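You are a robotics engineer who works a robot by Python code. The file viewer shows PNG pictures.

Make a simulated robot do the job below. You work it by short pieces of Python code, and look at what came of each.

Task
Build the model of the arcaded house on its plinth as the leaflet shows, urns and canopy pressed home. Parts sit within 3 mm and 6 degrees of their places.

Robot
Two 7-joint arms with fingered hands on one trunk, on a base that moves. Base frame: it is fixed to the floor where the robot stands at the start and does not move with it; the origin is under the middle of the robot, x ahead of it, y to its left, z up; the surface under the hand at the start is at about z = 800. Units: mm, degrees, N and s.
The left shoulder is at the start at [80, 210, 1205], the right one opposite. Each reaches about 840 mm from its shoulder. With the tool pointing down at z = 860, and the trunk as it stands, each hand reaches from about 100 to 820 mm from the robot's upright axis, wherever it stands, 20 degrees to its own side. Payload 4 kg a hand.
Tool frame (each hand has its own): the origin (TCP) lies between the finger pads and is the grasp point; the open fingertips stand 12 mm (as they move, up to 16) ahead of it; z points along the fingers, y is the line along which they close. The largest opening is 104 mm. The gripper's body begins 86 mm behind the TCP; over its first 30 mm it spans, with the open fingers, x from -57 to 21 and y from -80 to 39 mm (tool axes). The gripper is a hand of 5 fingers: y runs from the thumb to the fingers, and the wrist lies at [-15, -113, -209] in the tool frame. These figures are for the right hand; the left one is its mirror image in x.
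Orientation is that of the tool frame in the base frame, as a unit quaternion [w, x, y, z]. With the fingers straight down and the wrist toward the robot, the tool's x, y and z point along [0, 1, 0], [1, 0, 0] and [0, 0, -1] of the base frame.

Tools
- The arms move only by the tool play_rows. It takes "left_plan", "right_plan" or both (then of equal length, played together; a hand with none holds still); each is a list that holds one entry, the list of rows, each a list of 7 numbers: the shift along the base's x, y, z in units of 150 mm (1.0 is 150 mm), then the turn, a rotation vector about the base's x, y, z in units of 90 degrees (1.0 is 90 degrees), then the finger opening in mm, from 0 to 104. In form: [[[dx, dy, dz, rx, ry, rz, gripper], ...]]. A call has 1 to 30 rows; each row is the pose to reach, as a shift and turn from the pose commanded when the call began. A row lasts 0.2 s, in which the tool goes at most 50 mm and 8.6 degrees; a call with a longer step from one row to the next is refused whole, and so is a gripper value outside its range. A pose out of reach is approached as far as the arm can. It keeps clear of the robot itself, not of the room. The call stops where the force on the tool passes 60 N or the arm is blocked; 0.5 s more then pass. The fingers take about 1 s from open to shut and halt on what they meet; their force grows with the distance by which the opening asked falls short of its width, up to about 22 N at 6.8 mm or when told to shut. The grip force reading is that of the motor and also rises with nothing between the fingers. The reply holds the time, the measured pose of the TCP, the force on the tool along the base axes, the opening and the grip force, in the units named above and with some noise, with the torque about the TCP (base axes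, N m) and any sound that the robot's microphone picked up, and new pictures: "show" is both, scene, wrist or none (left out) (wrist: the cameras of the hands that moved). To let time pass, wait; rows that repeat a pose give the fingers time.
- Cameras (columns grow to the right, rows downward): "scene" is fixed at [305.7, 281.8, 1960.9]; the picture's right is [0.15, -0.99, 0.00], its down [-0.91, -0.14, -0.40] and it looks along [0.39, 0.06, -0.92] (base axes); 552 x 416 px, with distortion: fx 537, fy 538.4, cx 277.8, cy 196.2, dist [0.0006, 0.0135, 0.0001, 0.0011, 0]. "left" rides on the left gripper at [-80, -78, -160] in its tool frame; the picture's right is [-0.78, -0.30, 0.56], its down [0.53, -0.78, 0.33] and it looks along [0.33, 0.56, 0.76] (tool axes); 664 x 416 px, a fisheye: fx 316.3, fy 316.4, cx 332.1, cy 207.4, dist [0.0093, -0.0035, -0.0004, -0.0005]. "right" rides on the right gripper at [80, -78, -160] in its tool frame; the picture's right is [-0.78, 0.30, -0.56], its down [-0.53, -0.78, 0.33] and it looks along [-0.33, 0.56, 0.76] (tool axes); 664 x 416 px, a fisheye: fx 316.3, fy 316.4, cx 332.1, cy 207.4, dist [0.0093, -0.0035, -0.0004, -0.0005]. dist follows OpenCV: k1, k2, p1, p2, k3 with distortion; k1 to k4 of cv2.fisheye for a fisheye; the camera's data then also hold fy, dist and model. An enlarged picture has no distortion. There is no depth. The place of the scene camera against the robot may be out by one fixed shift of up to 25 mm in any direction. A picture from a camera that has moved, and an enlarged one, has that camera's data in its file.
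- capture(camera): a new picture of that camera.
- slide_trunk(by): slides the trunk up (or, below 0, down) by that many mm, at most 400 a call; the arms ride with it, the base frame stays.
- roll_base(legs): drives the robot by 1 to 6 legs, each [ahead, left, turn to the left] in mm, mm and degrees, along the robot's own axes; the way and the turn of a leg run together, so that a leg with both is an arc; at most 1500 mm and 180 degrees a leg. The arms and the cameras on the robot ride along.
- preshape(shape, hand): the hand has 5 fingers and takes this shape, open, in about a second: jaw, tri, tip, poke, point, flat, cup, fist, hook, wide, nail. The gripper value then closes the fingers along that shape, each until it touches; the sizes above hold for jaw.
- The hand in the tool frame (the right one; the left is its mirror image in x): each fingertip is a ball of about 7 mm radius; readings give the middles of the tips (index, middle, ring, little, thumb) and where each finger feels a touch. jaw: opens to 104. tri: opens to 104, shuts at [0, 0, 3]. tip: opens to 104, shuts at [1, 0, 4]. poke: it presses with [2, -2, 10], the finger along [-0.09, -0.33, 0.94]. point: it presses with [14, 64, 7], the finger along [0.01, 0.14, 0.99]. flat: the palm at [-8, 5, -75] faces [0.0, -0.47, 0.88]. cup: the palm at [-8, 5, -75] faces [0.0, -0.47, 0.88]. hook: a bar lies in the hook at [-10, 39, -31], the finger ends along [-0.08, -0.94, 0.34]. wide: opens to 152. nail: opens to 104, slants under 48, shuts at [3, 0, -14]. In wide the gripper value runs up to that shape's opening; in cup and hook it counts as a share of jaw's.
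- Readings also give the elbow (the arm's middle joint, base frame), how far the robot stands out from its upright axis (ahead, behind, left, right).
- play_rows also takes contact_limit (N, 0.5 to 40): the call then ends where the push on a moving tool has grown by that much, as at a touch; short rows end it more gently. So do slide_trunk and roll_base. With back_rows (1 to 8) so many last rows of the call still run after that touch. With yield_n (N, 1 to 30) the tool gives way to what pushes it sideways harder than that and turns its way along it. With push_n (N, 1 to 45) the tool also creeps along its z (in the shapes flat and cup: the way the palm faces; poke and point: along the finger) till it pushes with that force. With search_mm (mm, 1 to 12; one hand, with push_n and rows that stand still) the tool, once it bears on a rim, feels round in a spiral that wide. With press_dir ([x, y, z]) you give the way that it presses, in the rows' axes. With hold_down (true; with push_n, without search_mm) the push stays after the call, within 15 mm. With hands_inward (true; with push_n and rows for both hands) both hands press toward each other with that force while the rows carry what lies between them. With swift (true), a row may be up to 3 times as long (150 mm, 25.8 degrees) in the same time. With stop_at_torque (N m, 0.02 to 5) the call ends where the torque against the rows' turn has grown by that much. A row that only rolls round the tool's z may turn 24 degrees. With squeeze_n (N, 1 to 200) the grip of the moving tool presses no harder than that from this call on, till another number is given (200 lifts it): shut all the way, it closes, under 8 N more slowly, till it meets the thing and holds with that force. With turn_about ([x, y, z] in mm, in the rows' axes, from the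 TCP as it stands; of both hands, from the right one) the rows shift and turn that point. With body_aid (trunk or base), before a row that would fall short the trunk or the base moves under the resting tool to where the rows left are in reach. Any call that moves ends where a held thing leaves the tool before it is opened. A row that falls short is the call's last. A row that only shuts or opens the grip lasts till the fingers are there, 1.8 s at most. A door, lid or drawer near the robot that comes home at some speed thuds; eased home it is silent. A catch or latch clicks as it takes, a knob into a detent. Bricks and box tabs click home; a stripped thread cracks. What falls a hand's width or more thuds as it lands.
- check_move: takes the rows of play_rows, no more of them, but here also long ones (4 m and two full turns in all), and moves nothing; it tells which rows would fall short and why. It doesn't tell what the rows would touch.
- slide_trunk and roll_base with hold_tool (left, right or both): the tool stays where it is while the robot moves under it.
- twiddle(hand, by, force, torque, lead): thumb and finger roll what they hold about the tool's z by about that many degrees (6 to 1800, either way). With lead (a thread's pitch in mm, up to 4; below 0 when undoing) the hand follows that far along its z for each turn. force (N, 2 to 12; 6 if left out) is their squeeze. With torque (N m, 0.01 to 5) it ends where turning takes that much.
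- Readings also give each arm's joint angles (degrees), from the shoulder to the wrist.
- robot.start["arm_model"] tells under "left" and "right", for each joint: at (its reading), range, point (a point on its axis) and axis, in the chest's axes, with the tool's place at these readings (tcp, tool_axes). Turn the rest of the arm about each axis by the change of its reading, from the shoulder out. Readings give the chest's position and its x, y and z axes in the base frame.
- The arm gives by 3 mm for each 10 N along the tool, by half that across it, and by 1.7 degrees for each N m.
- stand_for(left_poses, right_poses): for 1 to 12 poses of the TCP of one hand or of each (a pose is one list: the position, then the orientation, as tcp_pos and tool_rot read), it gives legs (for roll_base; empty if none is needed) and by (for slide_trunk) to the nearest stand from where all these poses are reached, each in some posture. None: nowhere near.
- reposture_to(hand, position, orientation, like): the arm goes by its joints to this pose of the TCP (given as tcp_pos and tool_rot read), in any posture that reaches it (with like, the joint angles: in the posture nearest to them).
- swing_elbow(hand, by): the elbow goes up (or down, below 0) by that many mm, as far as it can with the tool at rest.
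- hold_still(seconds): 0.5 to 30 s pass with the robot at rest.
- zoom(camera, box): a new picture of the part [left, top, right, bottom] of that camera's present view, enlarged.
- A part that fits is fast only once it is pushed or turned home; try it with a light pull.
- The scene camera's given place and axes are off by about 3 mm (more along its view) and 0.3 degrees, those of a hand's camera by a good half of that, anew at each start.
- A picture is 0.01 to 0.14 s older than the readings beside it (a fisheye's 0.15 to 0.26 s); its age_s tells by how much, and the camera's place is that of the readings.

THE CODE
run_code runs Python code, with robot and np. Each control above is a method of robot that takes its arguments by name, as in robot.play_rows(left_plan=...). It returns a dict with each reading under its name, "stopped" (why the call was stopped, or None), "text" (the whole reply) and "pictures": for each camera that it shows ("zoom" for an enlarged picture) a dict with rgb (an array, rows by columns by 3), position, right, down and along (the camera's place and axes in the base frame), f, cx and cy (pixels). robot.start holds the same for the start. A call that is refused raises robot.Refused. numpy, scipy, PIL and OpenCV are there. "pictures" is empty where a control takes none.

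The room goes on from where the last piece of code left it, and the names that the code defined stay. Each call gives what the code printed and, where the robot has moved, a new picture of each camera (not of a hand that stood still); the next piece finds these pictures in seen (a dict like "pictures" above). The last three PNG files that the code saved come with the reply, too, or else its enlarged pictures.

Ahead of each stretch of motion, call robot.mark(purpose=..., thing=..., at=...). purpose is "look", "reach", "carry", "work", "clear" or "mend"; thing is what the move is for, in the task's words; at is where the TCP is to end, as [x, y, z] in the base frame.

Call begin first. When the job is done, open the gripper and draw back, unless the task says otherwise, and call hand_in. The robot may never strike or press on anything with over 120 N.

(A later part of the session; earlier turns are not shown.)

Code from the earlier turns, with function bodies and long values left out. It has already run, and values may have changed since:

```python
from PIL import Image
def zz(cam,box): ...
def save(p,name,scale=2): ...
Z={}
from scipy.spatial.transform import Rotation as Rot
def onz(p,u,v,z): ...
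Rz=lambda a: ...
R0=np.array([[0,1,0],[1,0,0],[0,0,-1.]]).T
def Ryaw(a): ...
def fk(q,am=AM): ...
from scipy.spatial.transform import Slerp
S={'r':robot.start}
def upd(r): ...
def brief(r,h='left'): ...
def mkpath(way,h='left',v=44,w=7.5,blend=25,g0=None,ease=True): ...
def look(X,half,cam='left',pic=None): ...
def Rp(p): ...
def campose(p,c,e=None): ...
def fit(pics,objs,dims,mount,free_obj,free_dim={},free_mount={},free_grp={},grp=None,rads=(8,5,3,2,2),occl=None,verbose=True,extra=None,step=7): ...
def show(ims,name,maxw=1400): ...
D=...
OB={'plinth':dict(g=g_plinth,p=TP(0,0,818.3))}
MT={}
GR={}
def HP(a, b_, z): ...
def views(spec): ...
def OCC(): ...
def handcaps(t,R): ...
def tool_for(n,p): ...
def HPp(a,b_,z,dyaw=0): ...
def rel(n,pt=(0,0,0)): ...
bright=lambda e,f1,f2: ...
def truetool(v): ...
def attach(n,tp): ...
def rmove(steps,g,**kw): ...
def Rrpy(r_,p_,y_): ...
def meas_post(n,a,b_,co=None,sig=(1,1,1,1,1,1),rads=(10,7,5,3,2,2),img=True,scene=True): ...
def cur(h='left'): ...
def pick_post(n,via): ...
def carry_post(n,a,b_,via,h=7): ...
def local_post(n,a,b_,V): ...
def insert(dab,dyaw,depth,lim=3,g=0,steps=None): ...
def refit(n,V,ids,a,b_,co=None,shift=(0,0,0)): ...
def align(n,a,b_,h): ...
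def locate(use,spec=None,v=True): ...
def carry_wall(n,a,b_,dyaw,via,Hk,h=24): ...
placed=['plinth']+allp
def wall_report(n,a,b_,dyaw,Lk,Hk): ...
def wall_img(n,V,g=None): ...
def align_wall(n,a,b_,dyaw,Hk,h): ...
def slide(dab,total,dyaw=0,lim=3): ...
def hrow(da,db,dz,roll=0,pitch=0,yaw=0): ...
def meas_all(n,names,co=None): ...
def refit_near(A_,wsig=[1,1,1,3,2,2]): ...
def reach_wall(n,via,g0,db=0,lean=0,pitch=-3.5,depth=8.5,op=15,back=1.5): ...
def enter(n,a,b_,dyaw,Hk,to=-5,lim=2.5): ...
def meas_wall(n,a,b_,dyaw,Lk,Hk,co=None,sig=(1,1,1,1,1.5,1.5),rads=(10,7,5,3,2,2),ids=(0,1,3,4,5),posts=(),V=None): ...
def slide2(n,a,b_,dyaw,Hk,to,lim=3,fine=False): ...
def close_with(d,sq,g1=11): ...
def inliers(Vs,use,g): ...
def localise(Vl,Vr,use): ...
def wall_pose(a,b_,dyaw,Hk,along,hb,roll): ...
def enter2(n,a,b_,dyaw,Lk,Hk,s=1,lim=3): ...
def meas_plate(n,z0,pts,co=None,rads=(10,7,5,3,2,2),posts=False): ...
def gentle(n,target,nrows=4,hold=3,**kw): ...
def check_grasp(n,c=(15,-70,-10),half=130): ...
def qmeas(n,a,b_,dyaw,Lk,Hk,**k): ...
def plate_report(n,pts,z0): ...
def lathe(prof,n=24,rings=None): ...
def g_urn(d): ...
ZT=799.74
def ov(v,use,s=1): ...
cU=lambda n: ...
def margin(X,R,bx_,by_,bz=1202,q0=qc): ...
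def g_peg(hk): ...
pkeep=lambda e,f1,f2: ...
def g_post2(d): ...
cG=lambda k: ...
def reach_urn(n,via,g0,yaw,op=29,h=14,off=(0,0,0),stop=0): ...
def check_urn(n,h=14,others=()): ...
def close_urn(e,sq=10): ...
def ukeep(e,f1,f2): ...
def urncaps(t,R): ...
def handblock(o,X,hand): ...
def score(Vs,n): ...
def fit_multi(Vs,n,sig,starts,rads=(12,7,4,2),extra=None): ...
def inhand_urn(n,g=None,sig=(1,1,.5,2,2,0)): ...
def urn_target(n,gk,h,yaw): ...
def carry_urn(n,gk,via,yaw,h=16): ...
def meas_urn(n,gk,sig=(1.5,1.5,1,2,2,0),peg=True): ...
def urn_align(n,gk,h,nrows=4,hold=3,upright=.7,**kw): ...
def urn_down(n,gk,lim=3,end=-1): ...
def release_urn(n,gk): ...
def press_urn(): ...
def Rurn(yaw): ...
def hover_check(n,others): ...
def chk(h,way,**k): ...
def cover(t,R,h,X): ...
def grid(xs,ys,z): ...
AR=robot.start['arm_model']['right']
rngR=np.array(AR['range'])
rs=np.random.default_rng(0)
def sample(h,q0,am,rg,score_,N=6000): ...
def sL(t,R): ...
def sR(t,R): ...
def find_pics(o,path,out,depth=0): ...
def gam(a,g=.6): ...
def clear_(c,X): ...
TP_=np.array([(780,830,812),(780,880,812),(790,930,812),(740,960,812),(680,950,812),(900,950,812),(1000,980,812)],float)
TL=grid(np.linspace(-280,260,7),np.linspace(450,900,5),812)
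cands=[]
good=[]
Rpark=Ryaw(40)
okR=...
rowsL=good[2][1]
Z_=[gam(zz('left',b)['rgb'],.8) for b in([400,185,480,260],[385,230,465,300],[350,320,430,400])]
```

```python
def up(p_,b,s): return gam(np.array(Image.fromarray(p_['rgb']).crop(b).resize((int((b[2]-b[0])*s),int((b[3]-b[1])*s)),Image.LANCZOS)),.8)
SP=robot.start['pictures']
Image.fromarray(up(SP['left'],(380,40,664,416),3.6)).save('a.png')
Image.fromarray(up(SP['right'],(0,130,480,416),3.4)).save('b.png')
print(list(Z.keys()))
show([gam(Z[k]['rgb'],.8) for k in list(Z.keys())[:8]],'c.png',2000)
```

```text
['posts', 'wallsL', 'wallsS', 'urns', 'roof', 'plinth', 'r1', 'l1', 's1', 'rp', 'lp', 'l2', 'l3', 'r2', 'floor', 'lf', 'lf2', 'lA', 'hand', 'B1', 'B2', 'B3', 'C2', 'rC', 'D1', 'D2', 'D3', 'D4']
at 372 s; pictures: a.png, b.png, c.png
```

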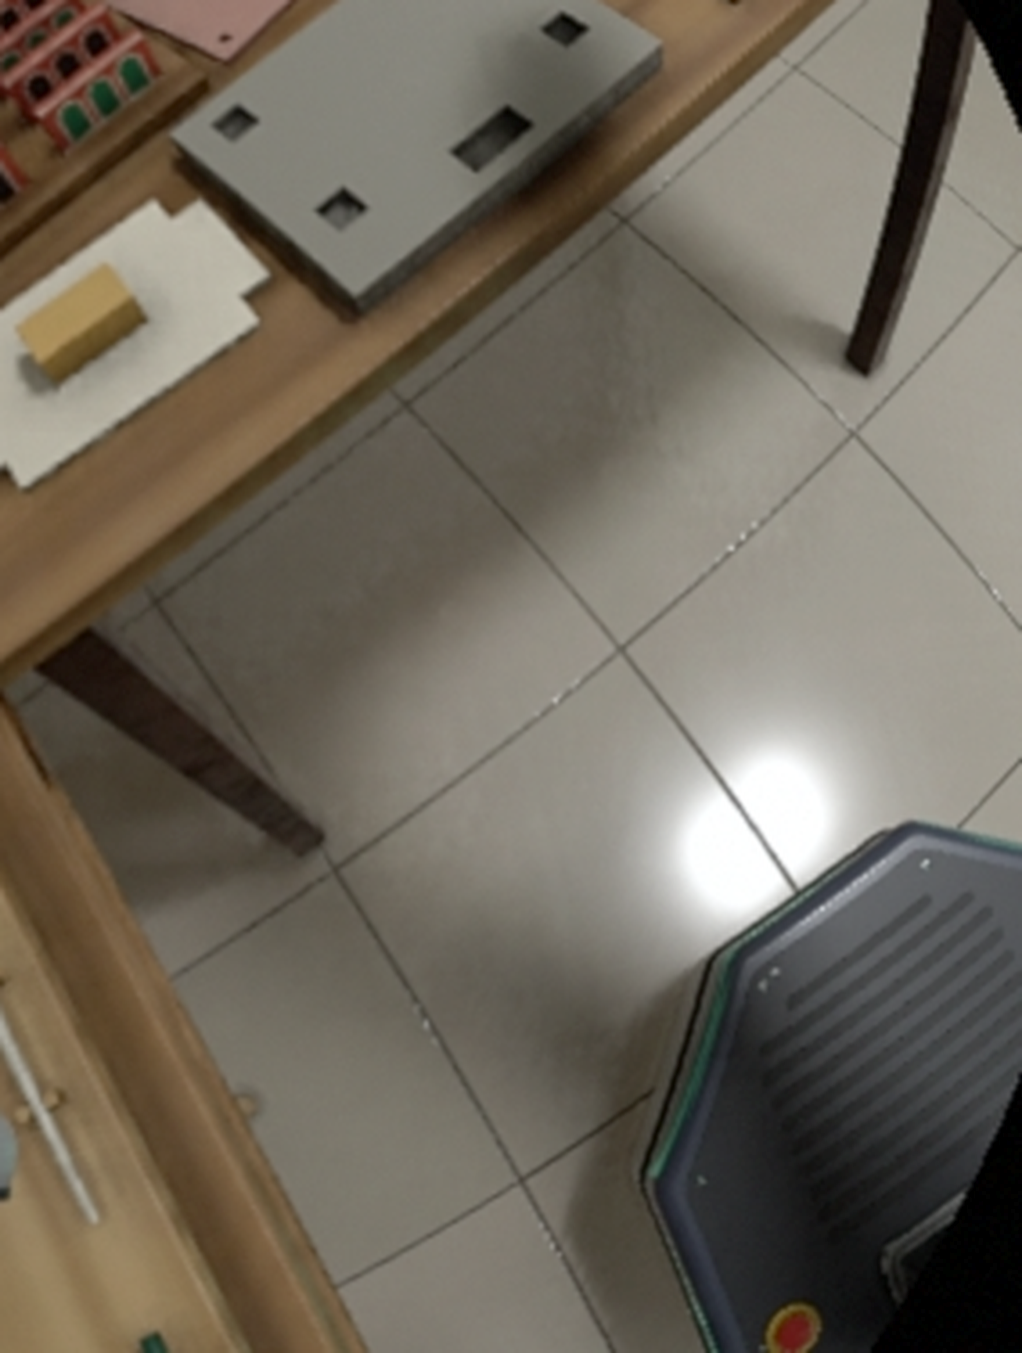

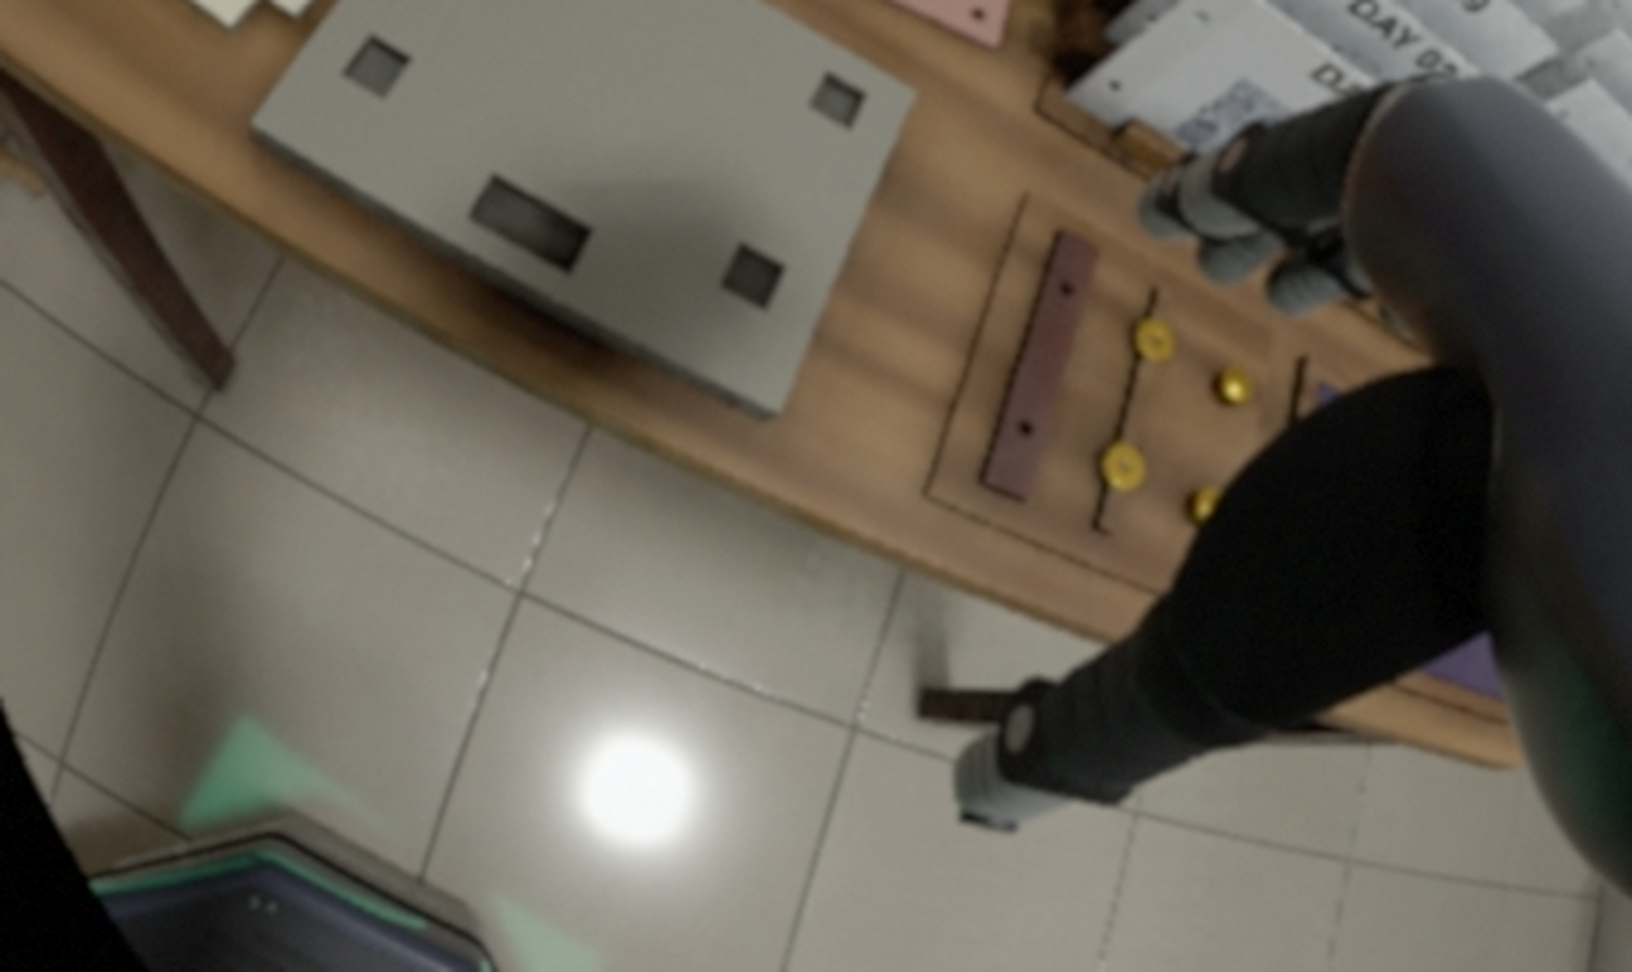

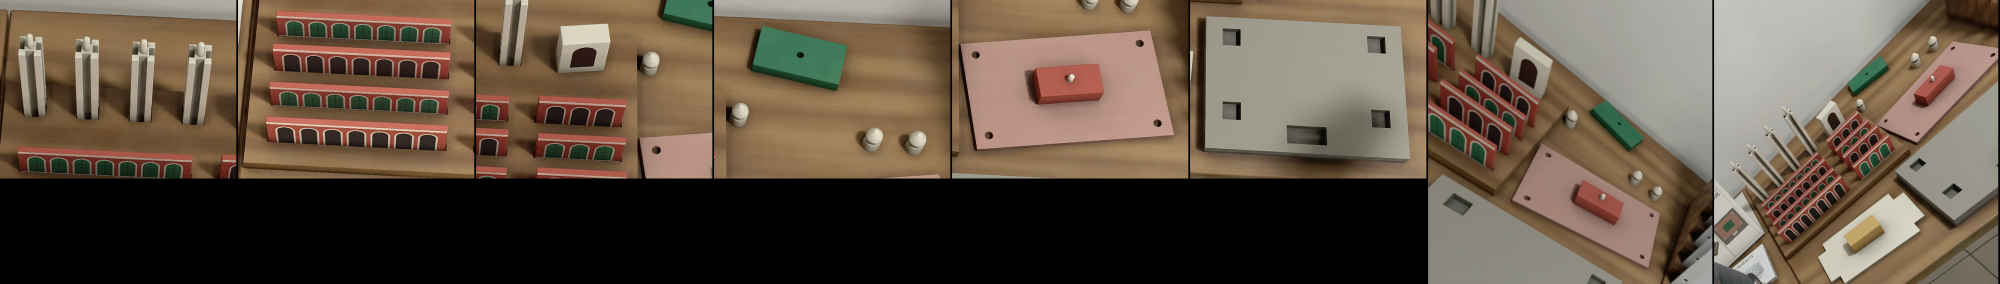

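```python
TK=grid(np.linspace(-1500,-1060,3),np.linspace(-1950,-1350,4),870)
qR=np.array(S['r']['right_joint angles']); C0_=np.array(S['r']['chest position']); out=[]
def clearR(c,X,pts):
    ok=np.ones(len(X),bool); caps=[(pts[i],pts[j],75) for i,j in((1,3),(3,5))]+[(C0_+[-60,-200,0],C0_+[-60,200,0],170)]
    return ~handblock(c,X,caps)
for i in range(16000):
    q=np.clip(qR+rs.normal(0,36,7),rngR[:,0]+8,rngR[:,1]-8); t,R,pts=fk(q,AR); t=t+C0_
    if t[2]<1080 or t[0]>760 or t[1]>-250 or np.hypot(*(t-C0_)[:2])<430: continue
    a,c=cover(t,R,'right',TK)
    if a.mean()<.95 or c[2]<1230: continue
    ok=clearR(c,TK,[p_+C0_ for p_ in pts])
    if (a&ok).mean()<.95: continue
    rot=np.degrees(Rot.from_matrix(R@cur('right')[1].T).magnitude())
    out.append((rot+np.linalg.norm(t-cur('right')[0])/8,rot,q,t,R,c))
out.sort(key=lambda o:o[0]); goodK=[]
for o in out[:14]:
    rows=mkpath([(o[3],o[4],104)],'right',g0=104,v=48,w=8.2); tx=robot.check_move(right_plan=[rows])['text'].split('\n')[0]
    print(round(o[1]),np.round(o[2]),np.round(o[3]),np.round(Rot.from_matrix(o[4]@R0.T).as_euler('xyz',degrees=True)),np.round(o[5]),len(rows),tx[:70])
    if 'every row' in tx: goodK.append(o)
```

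```text
87 [ -35.  116.   93.   67. -156. -107.  -42.] [ 706. -259. 1198.] [-54.  59. -42.] [ 814. -118. 1280.] 13 every row is in reach
111 [ -49.   74.   74.   97. -147. -107. -164.] [ 600. -304. 1146.] [ 87.  36. 155.] [ 677. -168. 1263.] 16 every row is in reach
101 [ -29.   81.   71.   97. -156. -107. -160.] [ 537. -349. 1199.] [ 92.  41. 134.] [ 661. -242. 1305.] 15 every row is in reach
72 [  24.  116.   41.  102. -129.  -95. -164.] [ 305. -436. 1285.] [-25.  62.  -7.] [ 381. -303. 1406.] 13 right hand would fall short: row 3, 4, 5, 6, 7, 8, 9, 10, 11, 12, 13 (
82 [  20.  108.   38.  123. -118.  -88. -158.] [ 302. -412. 1221.] [-47.  50. -35.] [ 389. -263. 1312.] 12 every row is in reach
85 [  37.   59.   34.  113.  -99. -107. -164.] [ 331. -478. 1161.] [30. 83. 52.] [ 444. -353. 1259.] 13 every row is in reach
95 [  20.   71.   47.   71. -121. -107. -164.] [ 516. -563. 1179.] [ 90.  48. 129.] [ 636. -457. 1290.] 14 every row is in reach
104 [ -13.   74.   73.  104. -156.  -98. -164.] [ 445. -386. 1194.] [100.  36. 126.] [ 604. -314. 1280.] 15 right hand would fall short: row 4, 5, 6, 7, 8, 9, 10, 11, 12, 13, 14,
90 [  26.   91.   49.   83. -140. -107. -147.] [ 390. -466. 1276.] [82. 75. 86.] [ 543. -398. 1377.] 13 right hand would fall short: row 3, 4, 5, 6, 7, 8, 9, 10, 11, 12, 13 (
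89 [  40.   72.   46.  111. -100. -107. -136.] [ 310. -452. 1130.] [-30.  64. -37.] [ 444. -366. 1243.] 13 every row is in reach
130 [ -47.   67.   71.   86. -156. -107. -164.] [ 649. -298. 1184.] [107.  27. 171.] [ 732. -132. 1245.] 18 every row is in reach
108 [ -21.   80.   62.  108. -148.  -79. -164.] [ 488. -440. 1247.] [109.  53. 159.] [ 577. -285. 1323.] 16 every row is in reach
85 [  21.  116.   36.   93. -128.  -91. -160.] [ 322. -468. 1369.] [-56.  70. -31.] [ 411. -315. 1451.] 13 right hand would fall short: row 3, 4, 5, 6, 7, 8, 9, 10, 11, 12, 13 (
89 [  18.  116.   47.   65. -154. -107. -153.] [ 415. -469. 1427.] [ 82.  78. 100.] [ 546. -362. 1524.] 13 right hand would fall short: row 2, 3, 4, 5, 6, 7, 8, 9, 10, 11, 12, 1
at 372 s; pictures: scene
```

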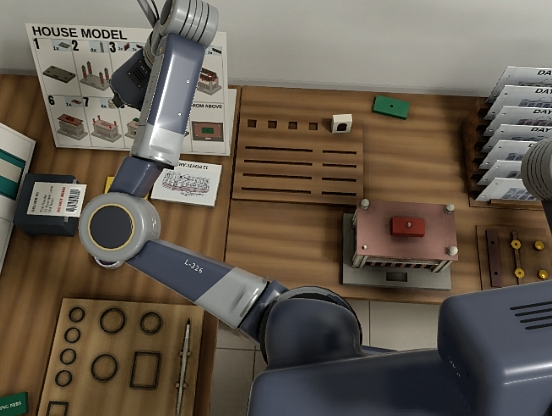

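```python
o=[g for g in goodK if g[3][1]<-540][0]
rowsR=mkpath([(o[3],o[4],104)],'right',g0=104,v=48,w=8.2)
Rm=Rz(-25)@Rrpy(0,-10,0); sl=Slerp([0,1],Rot.from_matrix([cur()[1],Rz(55)@Rrpy(-10,-5,0)]))
rowsL=mkpath([(np.array([845,410,1130.]),Rz(55)@Rrpy(-10,-5,0),40),(np.array([880,200,1040.]),Rm,60)],'left',g0=29,v=48,w=8.2,blend=80)
N=max(len(rowsR)+2,len(rowsL)); pad=lambda x: x+[x[-1]]*(N-len(x))
tx=robot.check_move(left_plan=[pad(rowsL)],right_plan=[pad(rowsR)])['text'].split('\n')[0]; print(N,tx)
assert 'every row' in tx
robot.mark(purpose='look',thing='fourth urn',at=list(o[3]))
r=upd(robot.play_rows(left_plan=[pad(rowsL)],right_plan=[pad(rowsR)])); brief(r); brief(r,'right')
pr=robot.capture(camera='right')['pictures']['right']; save(pr,'a.png',2.2)
Z_=[gam(look(np.array(X,float),h_,'right',pr)['rgb'],.8) for X,h_ in(([-1280,-1800,870],32),([-1280,-1400,870],32),([-1300,-700,760],50))]
show(Z_,'b.png',2000)
```

```text
22 every row is in reach
t 377.6 stop None | rpy [  0.17 -10.18 -24.93] | tcp_pos=[878.4, 202.7, 1040.3] contact_force=[0.2, -0.1, -0.4] moment=[-0.01, -0.01, -0.06] finger_gap=59.0 finger_force=0.0 joint angles=[55.8, 88.6, -83.0, 102.9, 70.1, -53.9, 27.4]
t 377.6 stop None | rpy [ 89.69  48.1  127.99] | tcp_pos=[515.3, -562.4, 1178.7] contact_force=[0.4, 0.5, 0.3] moment=[0.03, 0.03, 0.0] finger_gap=103.7 finger_force=0.1 joint angles=[11.0, 90.2, 78.4, 71.0, -149.2, -92.2, -149.6]
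at 378 s; pictures: scene, right, left, a.png, b.png
```

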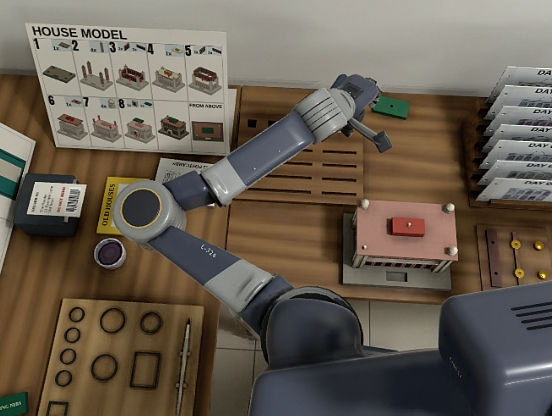

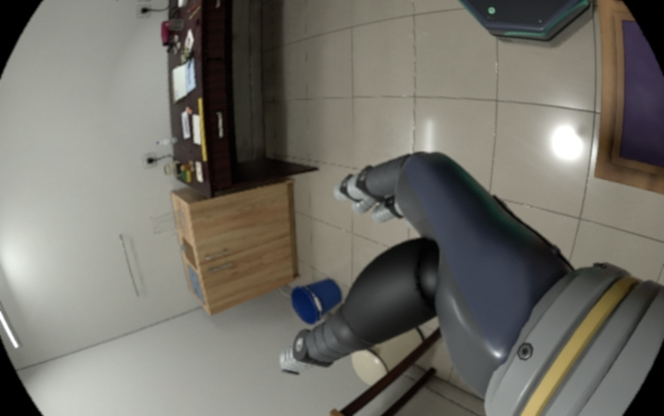

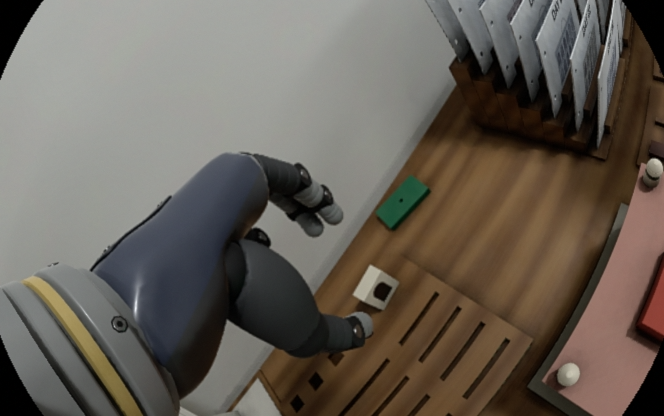

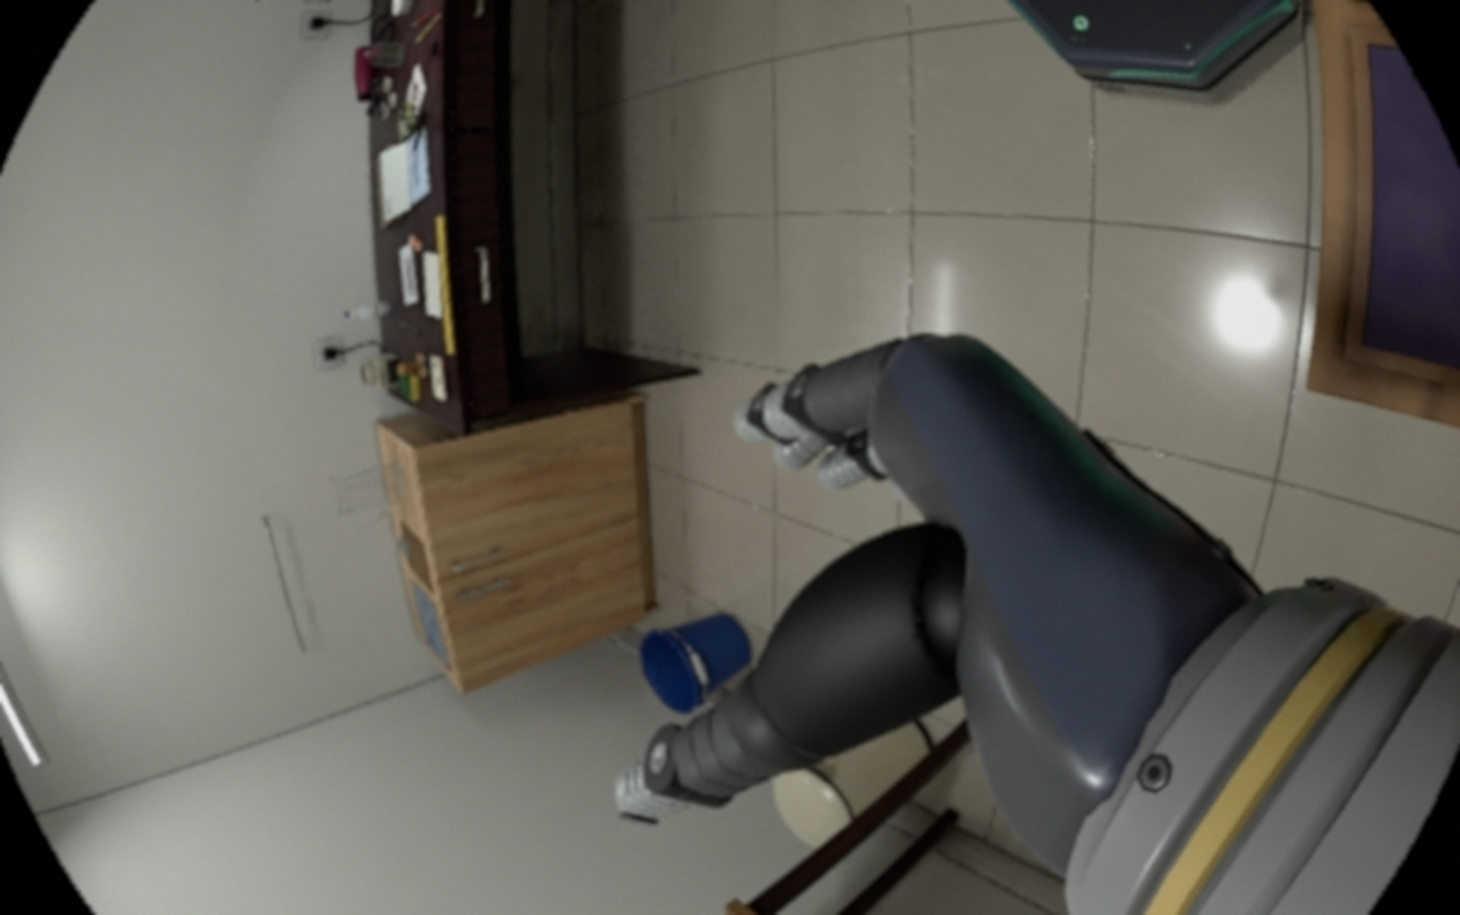

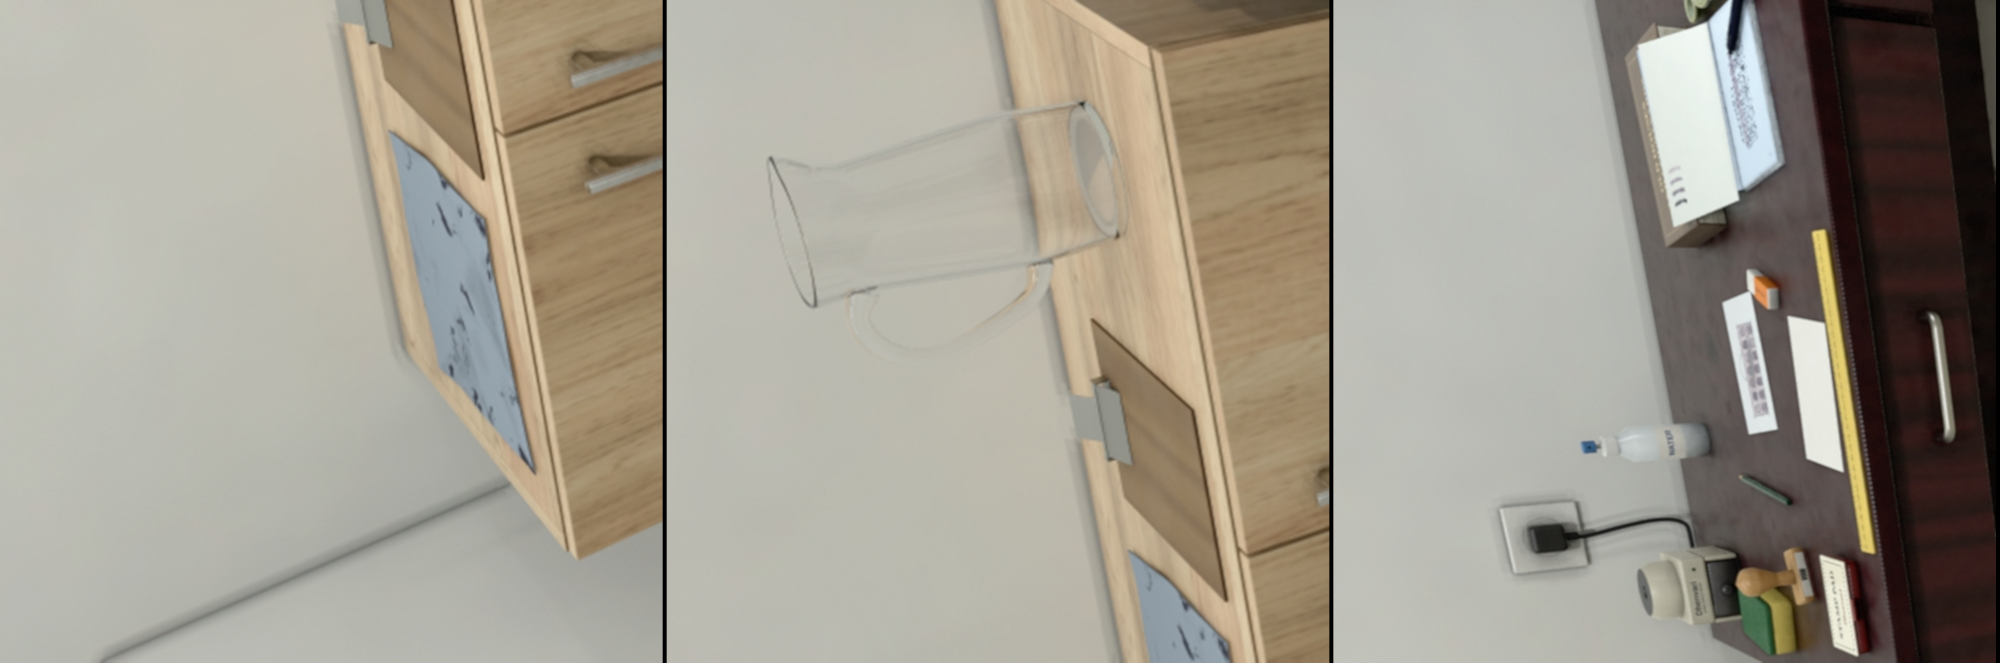

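```python
pl=robot.capture(camera='left')['pictures']['left']
Z_=[zz('left',b) for b in([190,330,330,416],[440,0,630,170],[340,150,460,320])]
show([gam(z_['rgb'],.7) for z_ in Z_],'a.png',2000)
V,tp=views([('left',OB['canopy']['p'][:3],45),('left',OB['porch']['p'][:3]-[0,0,25],36),('left',HP(20,40,900),110),('scene',OB['canopy']['p'][:3],30),('scene',OB['porch']['p'][:3]-[0,0,25],22)])
localise([V[2]],[],placed)
fit([(V[0],['canopy']),(V[1],['porch']),(V[2],placed),(V[3],['canopy']),(V[4],['porch'])],OB,D,MT,{'canopy':[2,2,0,0,0,2],'porch':[2,2,1,0,0,2]},free_grp={V[0]['grp']:[1.5,1.5,1.5,.15,.15,.15]},free_dim={'poa':.3,'pob':.3,'poh':.5},grp=GR,rads=(12,8,4,2),step=10)
show([ov(V[0],['canopy']),ov(V[1],['porch']),ov(V[3],['canopy'],1.3)],'b.png',2000)
```

```text
fit n 706 found 0.97 med 0.24 px
   canopy [1067.04  103.48  811.35    0.      0.     -7.33] sd [0.07 0.12 0.09]
   porch [982.06 222.72 864.53   0.     0.    11.98] sd [0.6  0.18 0.83 0.15]
   grp left_108 [-0.81 -3.46 -0.43 -0.09 -0.09  0.12]
   {'poa': 20.1, 'pob': 44.01, 'poh': 50.78}
at 378 s; pictures: a.png, b.png
```

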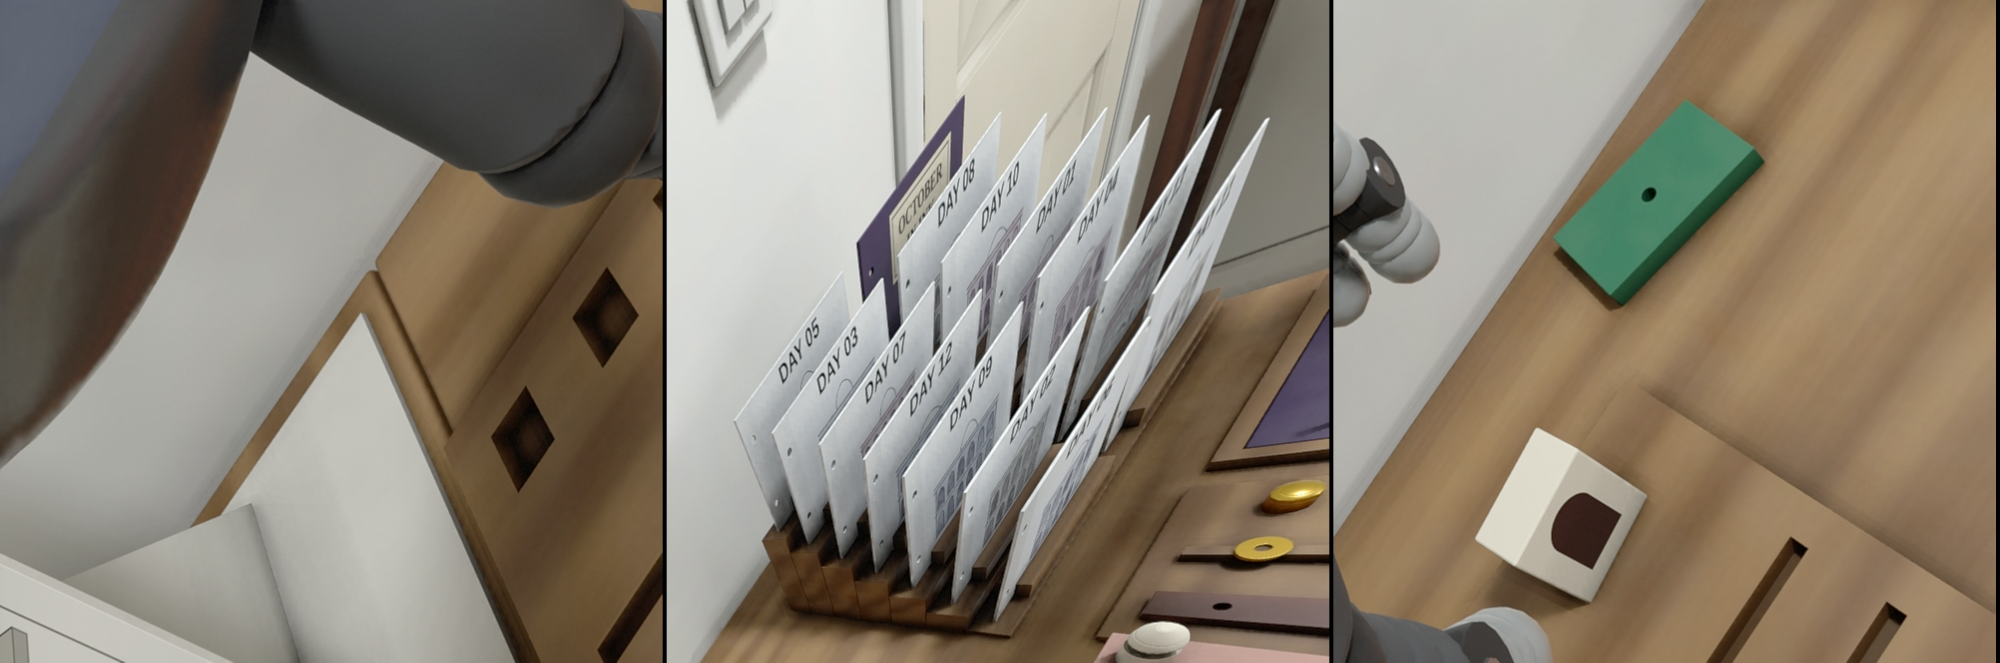

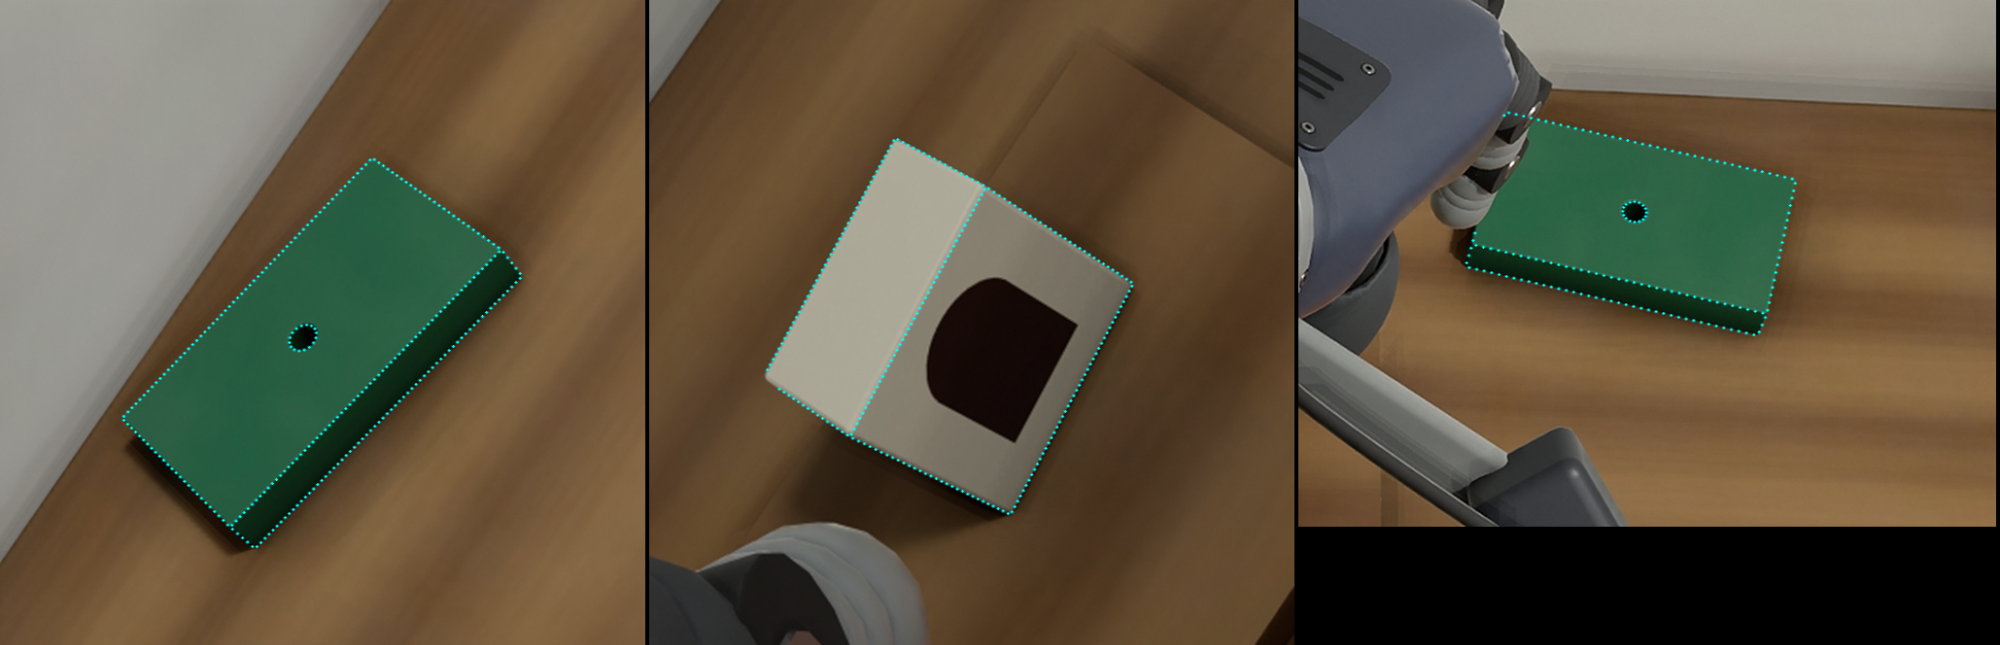

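```python
pc=campose(V[0],MT['left'],GR[V[0]['grp']]); s_=664/645
for u,v in((392,0),(0,562)):
    X=onz(pc,u*s_,v*s_,799); print('table edge',X,Rz(-5.17)@(X-OB['plinth']['p'][:3]))
print('canopy',rel('canopy'))
D['poa']=20; D['pob']=44
def Rside(yaw,lam,pitch=0): return Rz(yaw-90)@Rrpy(lam,pitch,0)
qL=np.array(S['r']['left_joint angles'])
for b_ in((400,40),(415,40),(430,40),(415,10)):
    for lam in(16,20):
        q,e_,m=margin([1066,103,813],Rside(-7.3,lam,-.7),*b_,q0=qL); print(b_,lam,np.round(q),round(e_,1),round(m.min()))
for b_ in((245,40),(260,20),(230,40)):
    for nm_,X,R_ in(('canopy place',HP(0,0,965),Rside(5.17,18)),('porch pick',[980,222.6,854],Rside(12,50)),('porch place',HP(-71,0,853),Rside(5.17,50)),('porch front',HP(-110,0,880),Rside(5.17,50))):
        q,e_,m=margin(X,R_,*b_,q0=qL); print(b_,nm_,np.round(q),round(e_,1),round(m.min()))
```

```text
table edge [1122.52   17.    799.  ] [412.89 -93.14 -20.74]
table edge [1108.17  187.5   799.  ] [413.96  77.96 -20.74]
canopy (array([365.42,  -2.02,  -8.39]), array([  0.  ,   0.  , -12.51]))
(400, 40) 16 [   5.   67.  -61.   17.   98.  -65. -107.] 0.0 15
(400, 40) 20 [  10.   64.  -64.   26.   97.  -61. -106.] 0.0 24
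(415, 40) 16 [  11.   65.  -65.   27.   97.  -64. -102.] 0.0 25
(415, 40) 20 [  14.   62.  -67.   34.   96.  -60. -101.] 0.0 32
(430, 40) 16 [ 15.  63. -68.  35.  96. -62. -98.] 0.0 33
(430, 40) 20 [ 18.  61. -70.  41.  95. -58. -98.] 0.0 39
(415, 10) 16 [  14.   65.  -65.   28.   97.  -66. -104.] 0.0 26
(415, 10) 20 [  18.   62.  -67.   35.   97.  -62. -104.] 0.0 33
(245, 40) canopy place [ 42.  83. -92. 107.  80. -50. -25.] 0.0 40
(245, 40) porch pick [  28.   82. -127.   50.   29.   12.   10.] 0.0 20
(245, 40) porch place [  58.   52. -133.  120.  -19.  -45.    7.] 0.0 14
(245, 40) porch front [  50.   58. -137.  129.  -23.  -58.   17.] 0.0 10
(260, 20) canopy place [ 47.  82. -93. 111.  81. -50. -27.] 0.0 36
(260, 20) porch pick [  32.   82. -127.   54.   30.   12.    6.] 0.0 20
(260, 20) porch place [  64.   55. -139.  123.  -24.  -44.   10.] 0.0 8
(260, 20) porch front [  54.   61. -144.  132.  -29.  -58.   22.] 0.0 3
(230, 40) canopy place [ 41.  82. -91. 104.  82. -51. -28.] 0.0 42
(230, 40) porch pick [  25.   81. -127.   44.   23.   14.   17.] 0.0 20
(230, 40) porch place [  58.   52. -130.  119.  -15.  -43.    4.] 0.0 17
(230, 40) porch front [  53.   56. -134.  127.  -20.  -54.   12.] 0.0 13
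at 378 s; pictures: none, as the robot has not moved
```

```python
pcn=OB['canopy']['p']; Rc_=Rside(pcn[5],18,-.7); CR=np.array([0.3,-.8,3.2])
tgc=np.r_[pcn[:2],ZT+10.3]-Rc_@CR; print(tgc)
robot.mark(purpose='reach',thing='canopy',at=list(tgc))
r=upd(robot.roll_base(legs=[[92,0,0]])); print(r['stopped'],r['robot x, y, heading'],r['left_tcp_pos'],r['right_tcp_pos'])
rowsL=mkpath([(np.array([1020,135,960.]),Rz(-75)@Rrpy(13,-3,0),90),(tgc+[-10,0,70],Rc_,98),(tgc+[-3,0,28],Rc_,98)],'left',g0=60,v=42,w=7.5,blend=24)
rowsR=mkpath([(np.array([800,-262,1075.]),Ryaw(44),104)],'right',g0=104,v=46,w=8)
N=max(len(rowsR),len(rowsL))+2; pad=lambda x: x+[x[-1]]*(N-len(x))
tx=robot.check_move(left_plan=[pad(rowsL)],right_plan=[pad(rowsR)])['text']; print(N,tx)
```

```text
[1065.68  102.88  813.  ]
None [421.5, 34.3, 0.2] [971.4, 200.8, 1041.2] [608.3, -562.6, 1179.9]
16 every row is in reach
left fingertips at the last pose, as now bent (base frame): [[1051.0, 67.0, 835.0], [1067.0, 65.0, 840.0], [1070.0, 109.0, 902.0], [1080.0, 109.0, 911.0], [1069.0, 140.0, 838.0]]
right fingertips at the last pose, as now bent (base frame): [[838.0, -218.0, 1072.0], [851.0, -230.0, 1071.0], [862.0, -242.0, 1075.0], [871.0, -254.0, 1094.0], [758.0, -304.0, 1073.0]]
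at 379 s; pictures: scene, right, left
```

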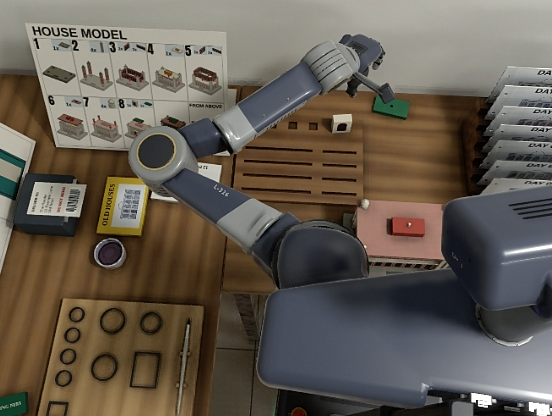

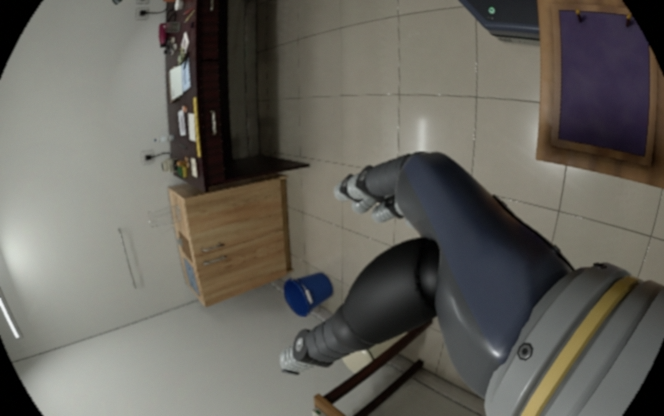

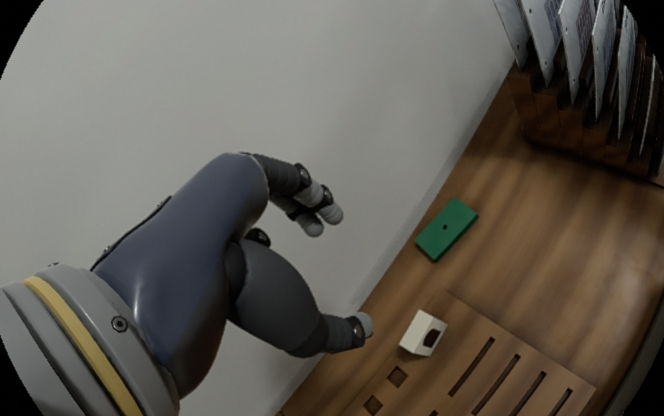

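```python
r=upd(robot.play_rows(left_plan=[pad(rowsL)],right_plan=[pad(rowsR)])); brief(r); brief(r,'right'); print(r['left_fingertips'])
def cam_from(n,half,others=(),spread=3):
    V,tp=views([('left',OB[n]['p'][:3],half),('left',OB[n]['p'][:3]+[-40,0,0],170)]); g=V[0]['grp']; best=None
    for d in [(0,0,0),(spread,0,0),(-spread,0,0),(0,spread,0),(0,-spread,0)]:
        GR[g]=np.r_[d,0,0,0.].astype(float)
        fit([(V[0],[n]),(V[1],list(others))],OB,D,MT,{},free_grp={g:[3,3,3,.15,.15,.15]},grp=GR,rads=(20,12,6,3,2),verbose=False,step=9)
        sc=inliers([V[0]],[n],GR[g])
        if best is None or sc>best[0]*1.02: best=(sc,GR[g].copy())
    GR[g]=best[1]; fit([(V[0],[n])],OB,D,MT,{n:[.3,.3,0,0,0,1]},grp=GR,rads=(5,3,2))
    S['tp']=truetool(V[0]); S['tpt']=S['r']['time']; print('grp',GR[g],'true tool',S['tp'][0]); show([ov(V[0],[n]),ov(V[1],[n]+list(others))],'a.png'); return V
V=cam_from('canopy',75)
t,R=S['tp']; e=np.r_[pcn[:2],ZT+10.3]-(t+R@CR); print('needed',e, 'in canopy axes',Rz(-pcn[5])@e)
for T_ in r['left_fingertips']: X=t+R@np.array(T_); print(np.round(Rz(-pcn[5])@(X-pcn[:3]),1),round(X[2]-ZT,1))
```

```text
t 383.0 stop None | rpy [ 18.03  -0.83 -97.21] | tcp_pos=[1063.2, 102.9, 839.3] contact_force=[0.2, 0.9, -0.4] moment=[0.01, -0.03, -0.02] finger_gap=97.4 finger_force=0.0 joint angles=[18.1, 68.0, -78.2, 40.8, 104.7, -59.1, -94.7]
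t 383.0 stop None | rpy [ 0.21  0.09 43.74] | tcp_pos=[800.6, -262.4, 1075.1] contact_force=[-0.3, 0.0, 0.3] moment=[0.02, 0.03, 0.0] finger_gap=103.7 finger_force=0.0 joint angles=[-20.4, 111.7, 84.2, 112.1, -85.1, -112.8, -131.0]
[[-8.8, 53.9, 2.9], [8.6, 56.4, 4.7], [25.0, -6.7, -56.1], [36.7, -8.0, -62.4], [-0.4, -56.3, 2.2]]
fit n 298 found 0.99 med 0.18 px
   canopy [1067.03  103.48  811.35    0.      0.     -7.3 ] sd [0.02 0.03 0.05]
grp [-0.95 -2.86  1.76  0.18 -0.04  0.09] true tool [1062.95  100.61  839.78]
needed [  2.72   2.28 -26.78] in canopy axes [  2.41   2.61 -26.78]
[-11.2 -57.3  23.8] 35.4
[  5.9 -59.8  27.5] 39.1
[ 2.8  4.2 89.4] 101.0
[12.   5.7 99. ] 110.6
[-3.3 52.9 25.4] 37.0
at 383 s; pictures: scene, right, left, a.png
```

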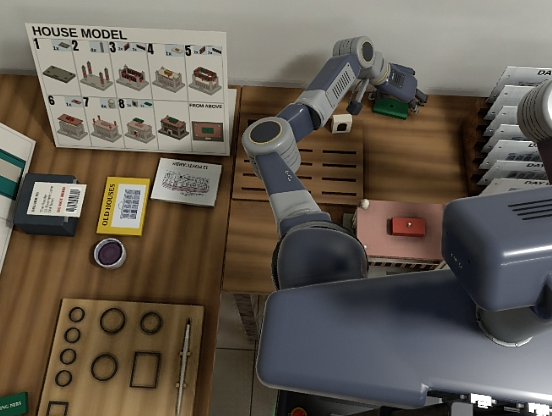

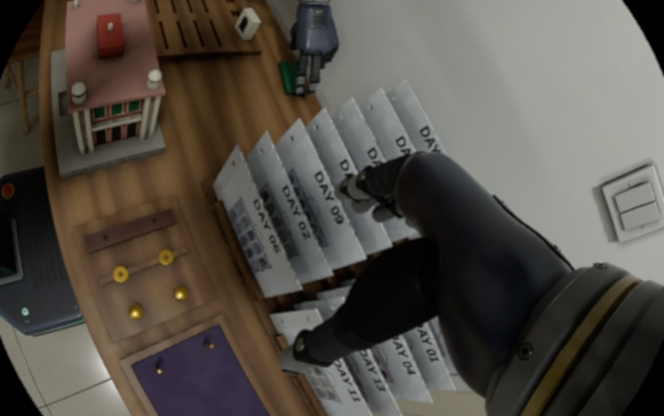

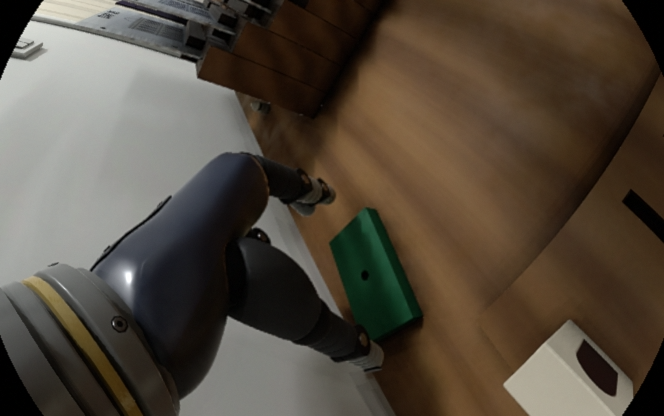

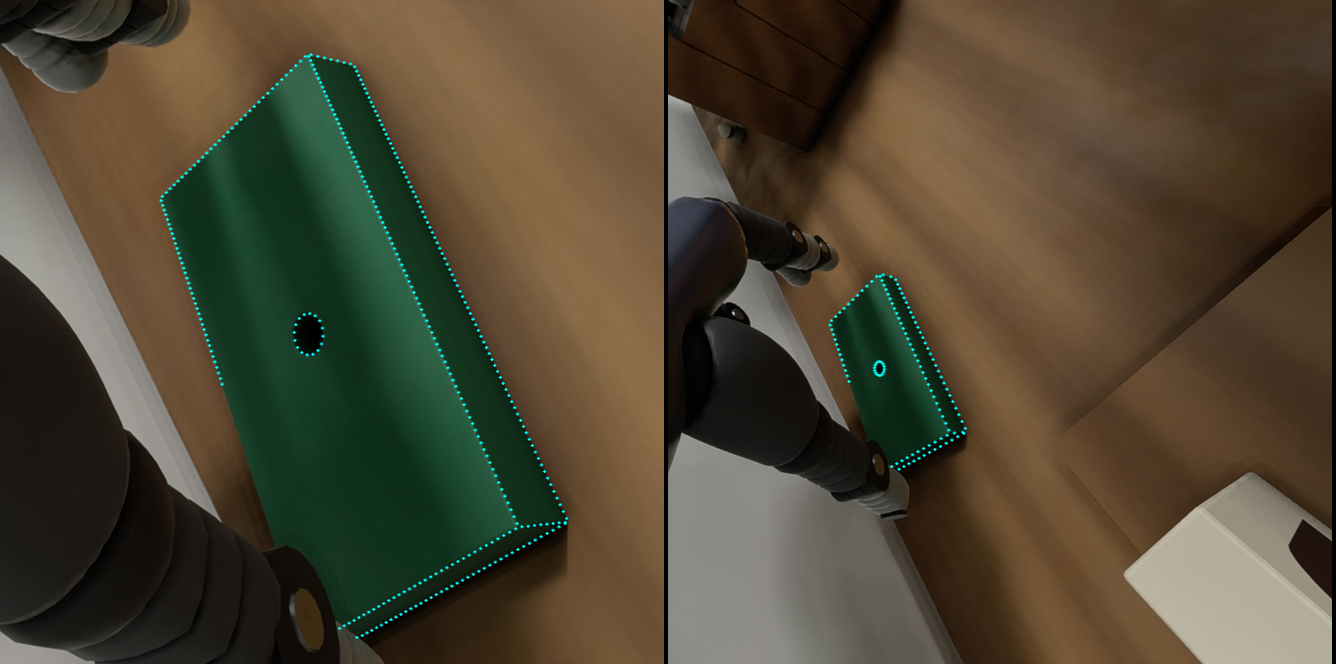

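```python
g_=V[0]['grp']
za=zz('left',[240,85,285,130]); zb=zz('left',[185,30,345,190])
for z_ in(za,zb): z_['cam']='left'; z_['grp']=g_; z_['hand']=None
show([gam(za['rgb'],.55),gam(zb['rgb'],.55)],'a.png',1900)
pl=robot.capture(camera='left')['pictures']['left']; pc=campose(pl,MT['left'],GR[g_])
for u,v,z in((262,107,812),(313,118,800),(250,95,800)):
    X=onz(pc,u,v,z); print(X,Rz(-5.17)@(X-OB['plinth']['p'][:3]))
```

```text
[1090.98 -167.48  812.  ] [ 364.85 -274.03   -7.74]
[1044.24  -72.14  800.  ] [ 326.89 -174.86  -19.74]
[1114.8  -253.82  800.  ] [ 380.8  -362.16  -19.74]
at 383 s; pictures: a.png
```

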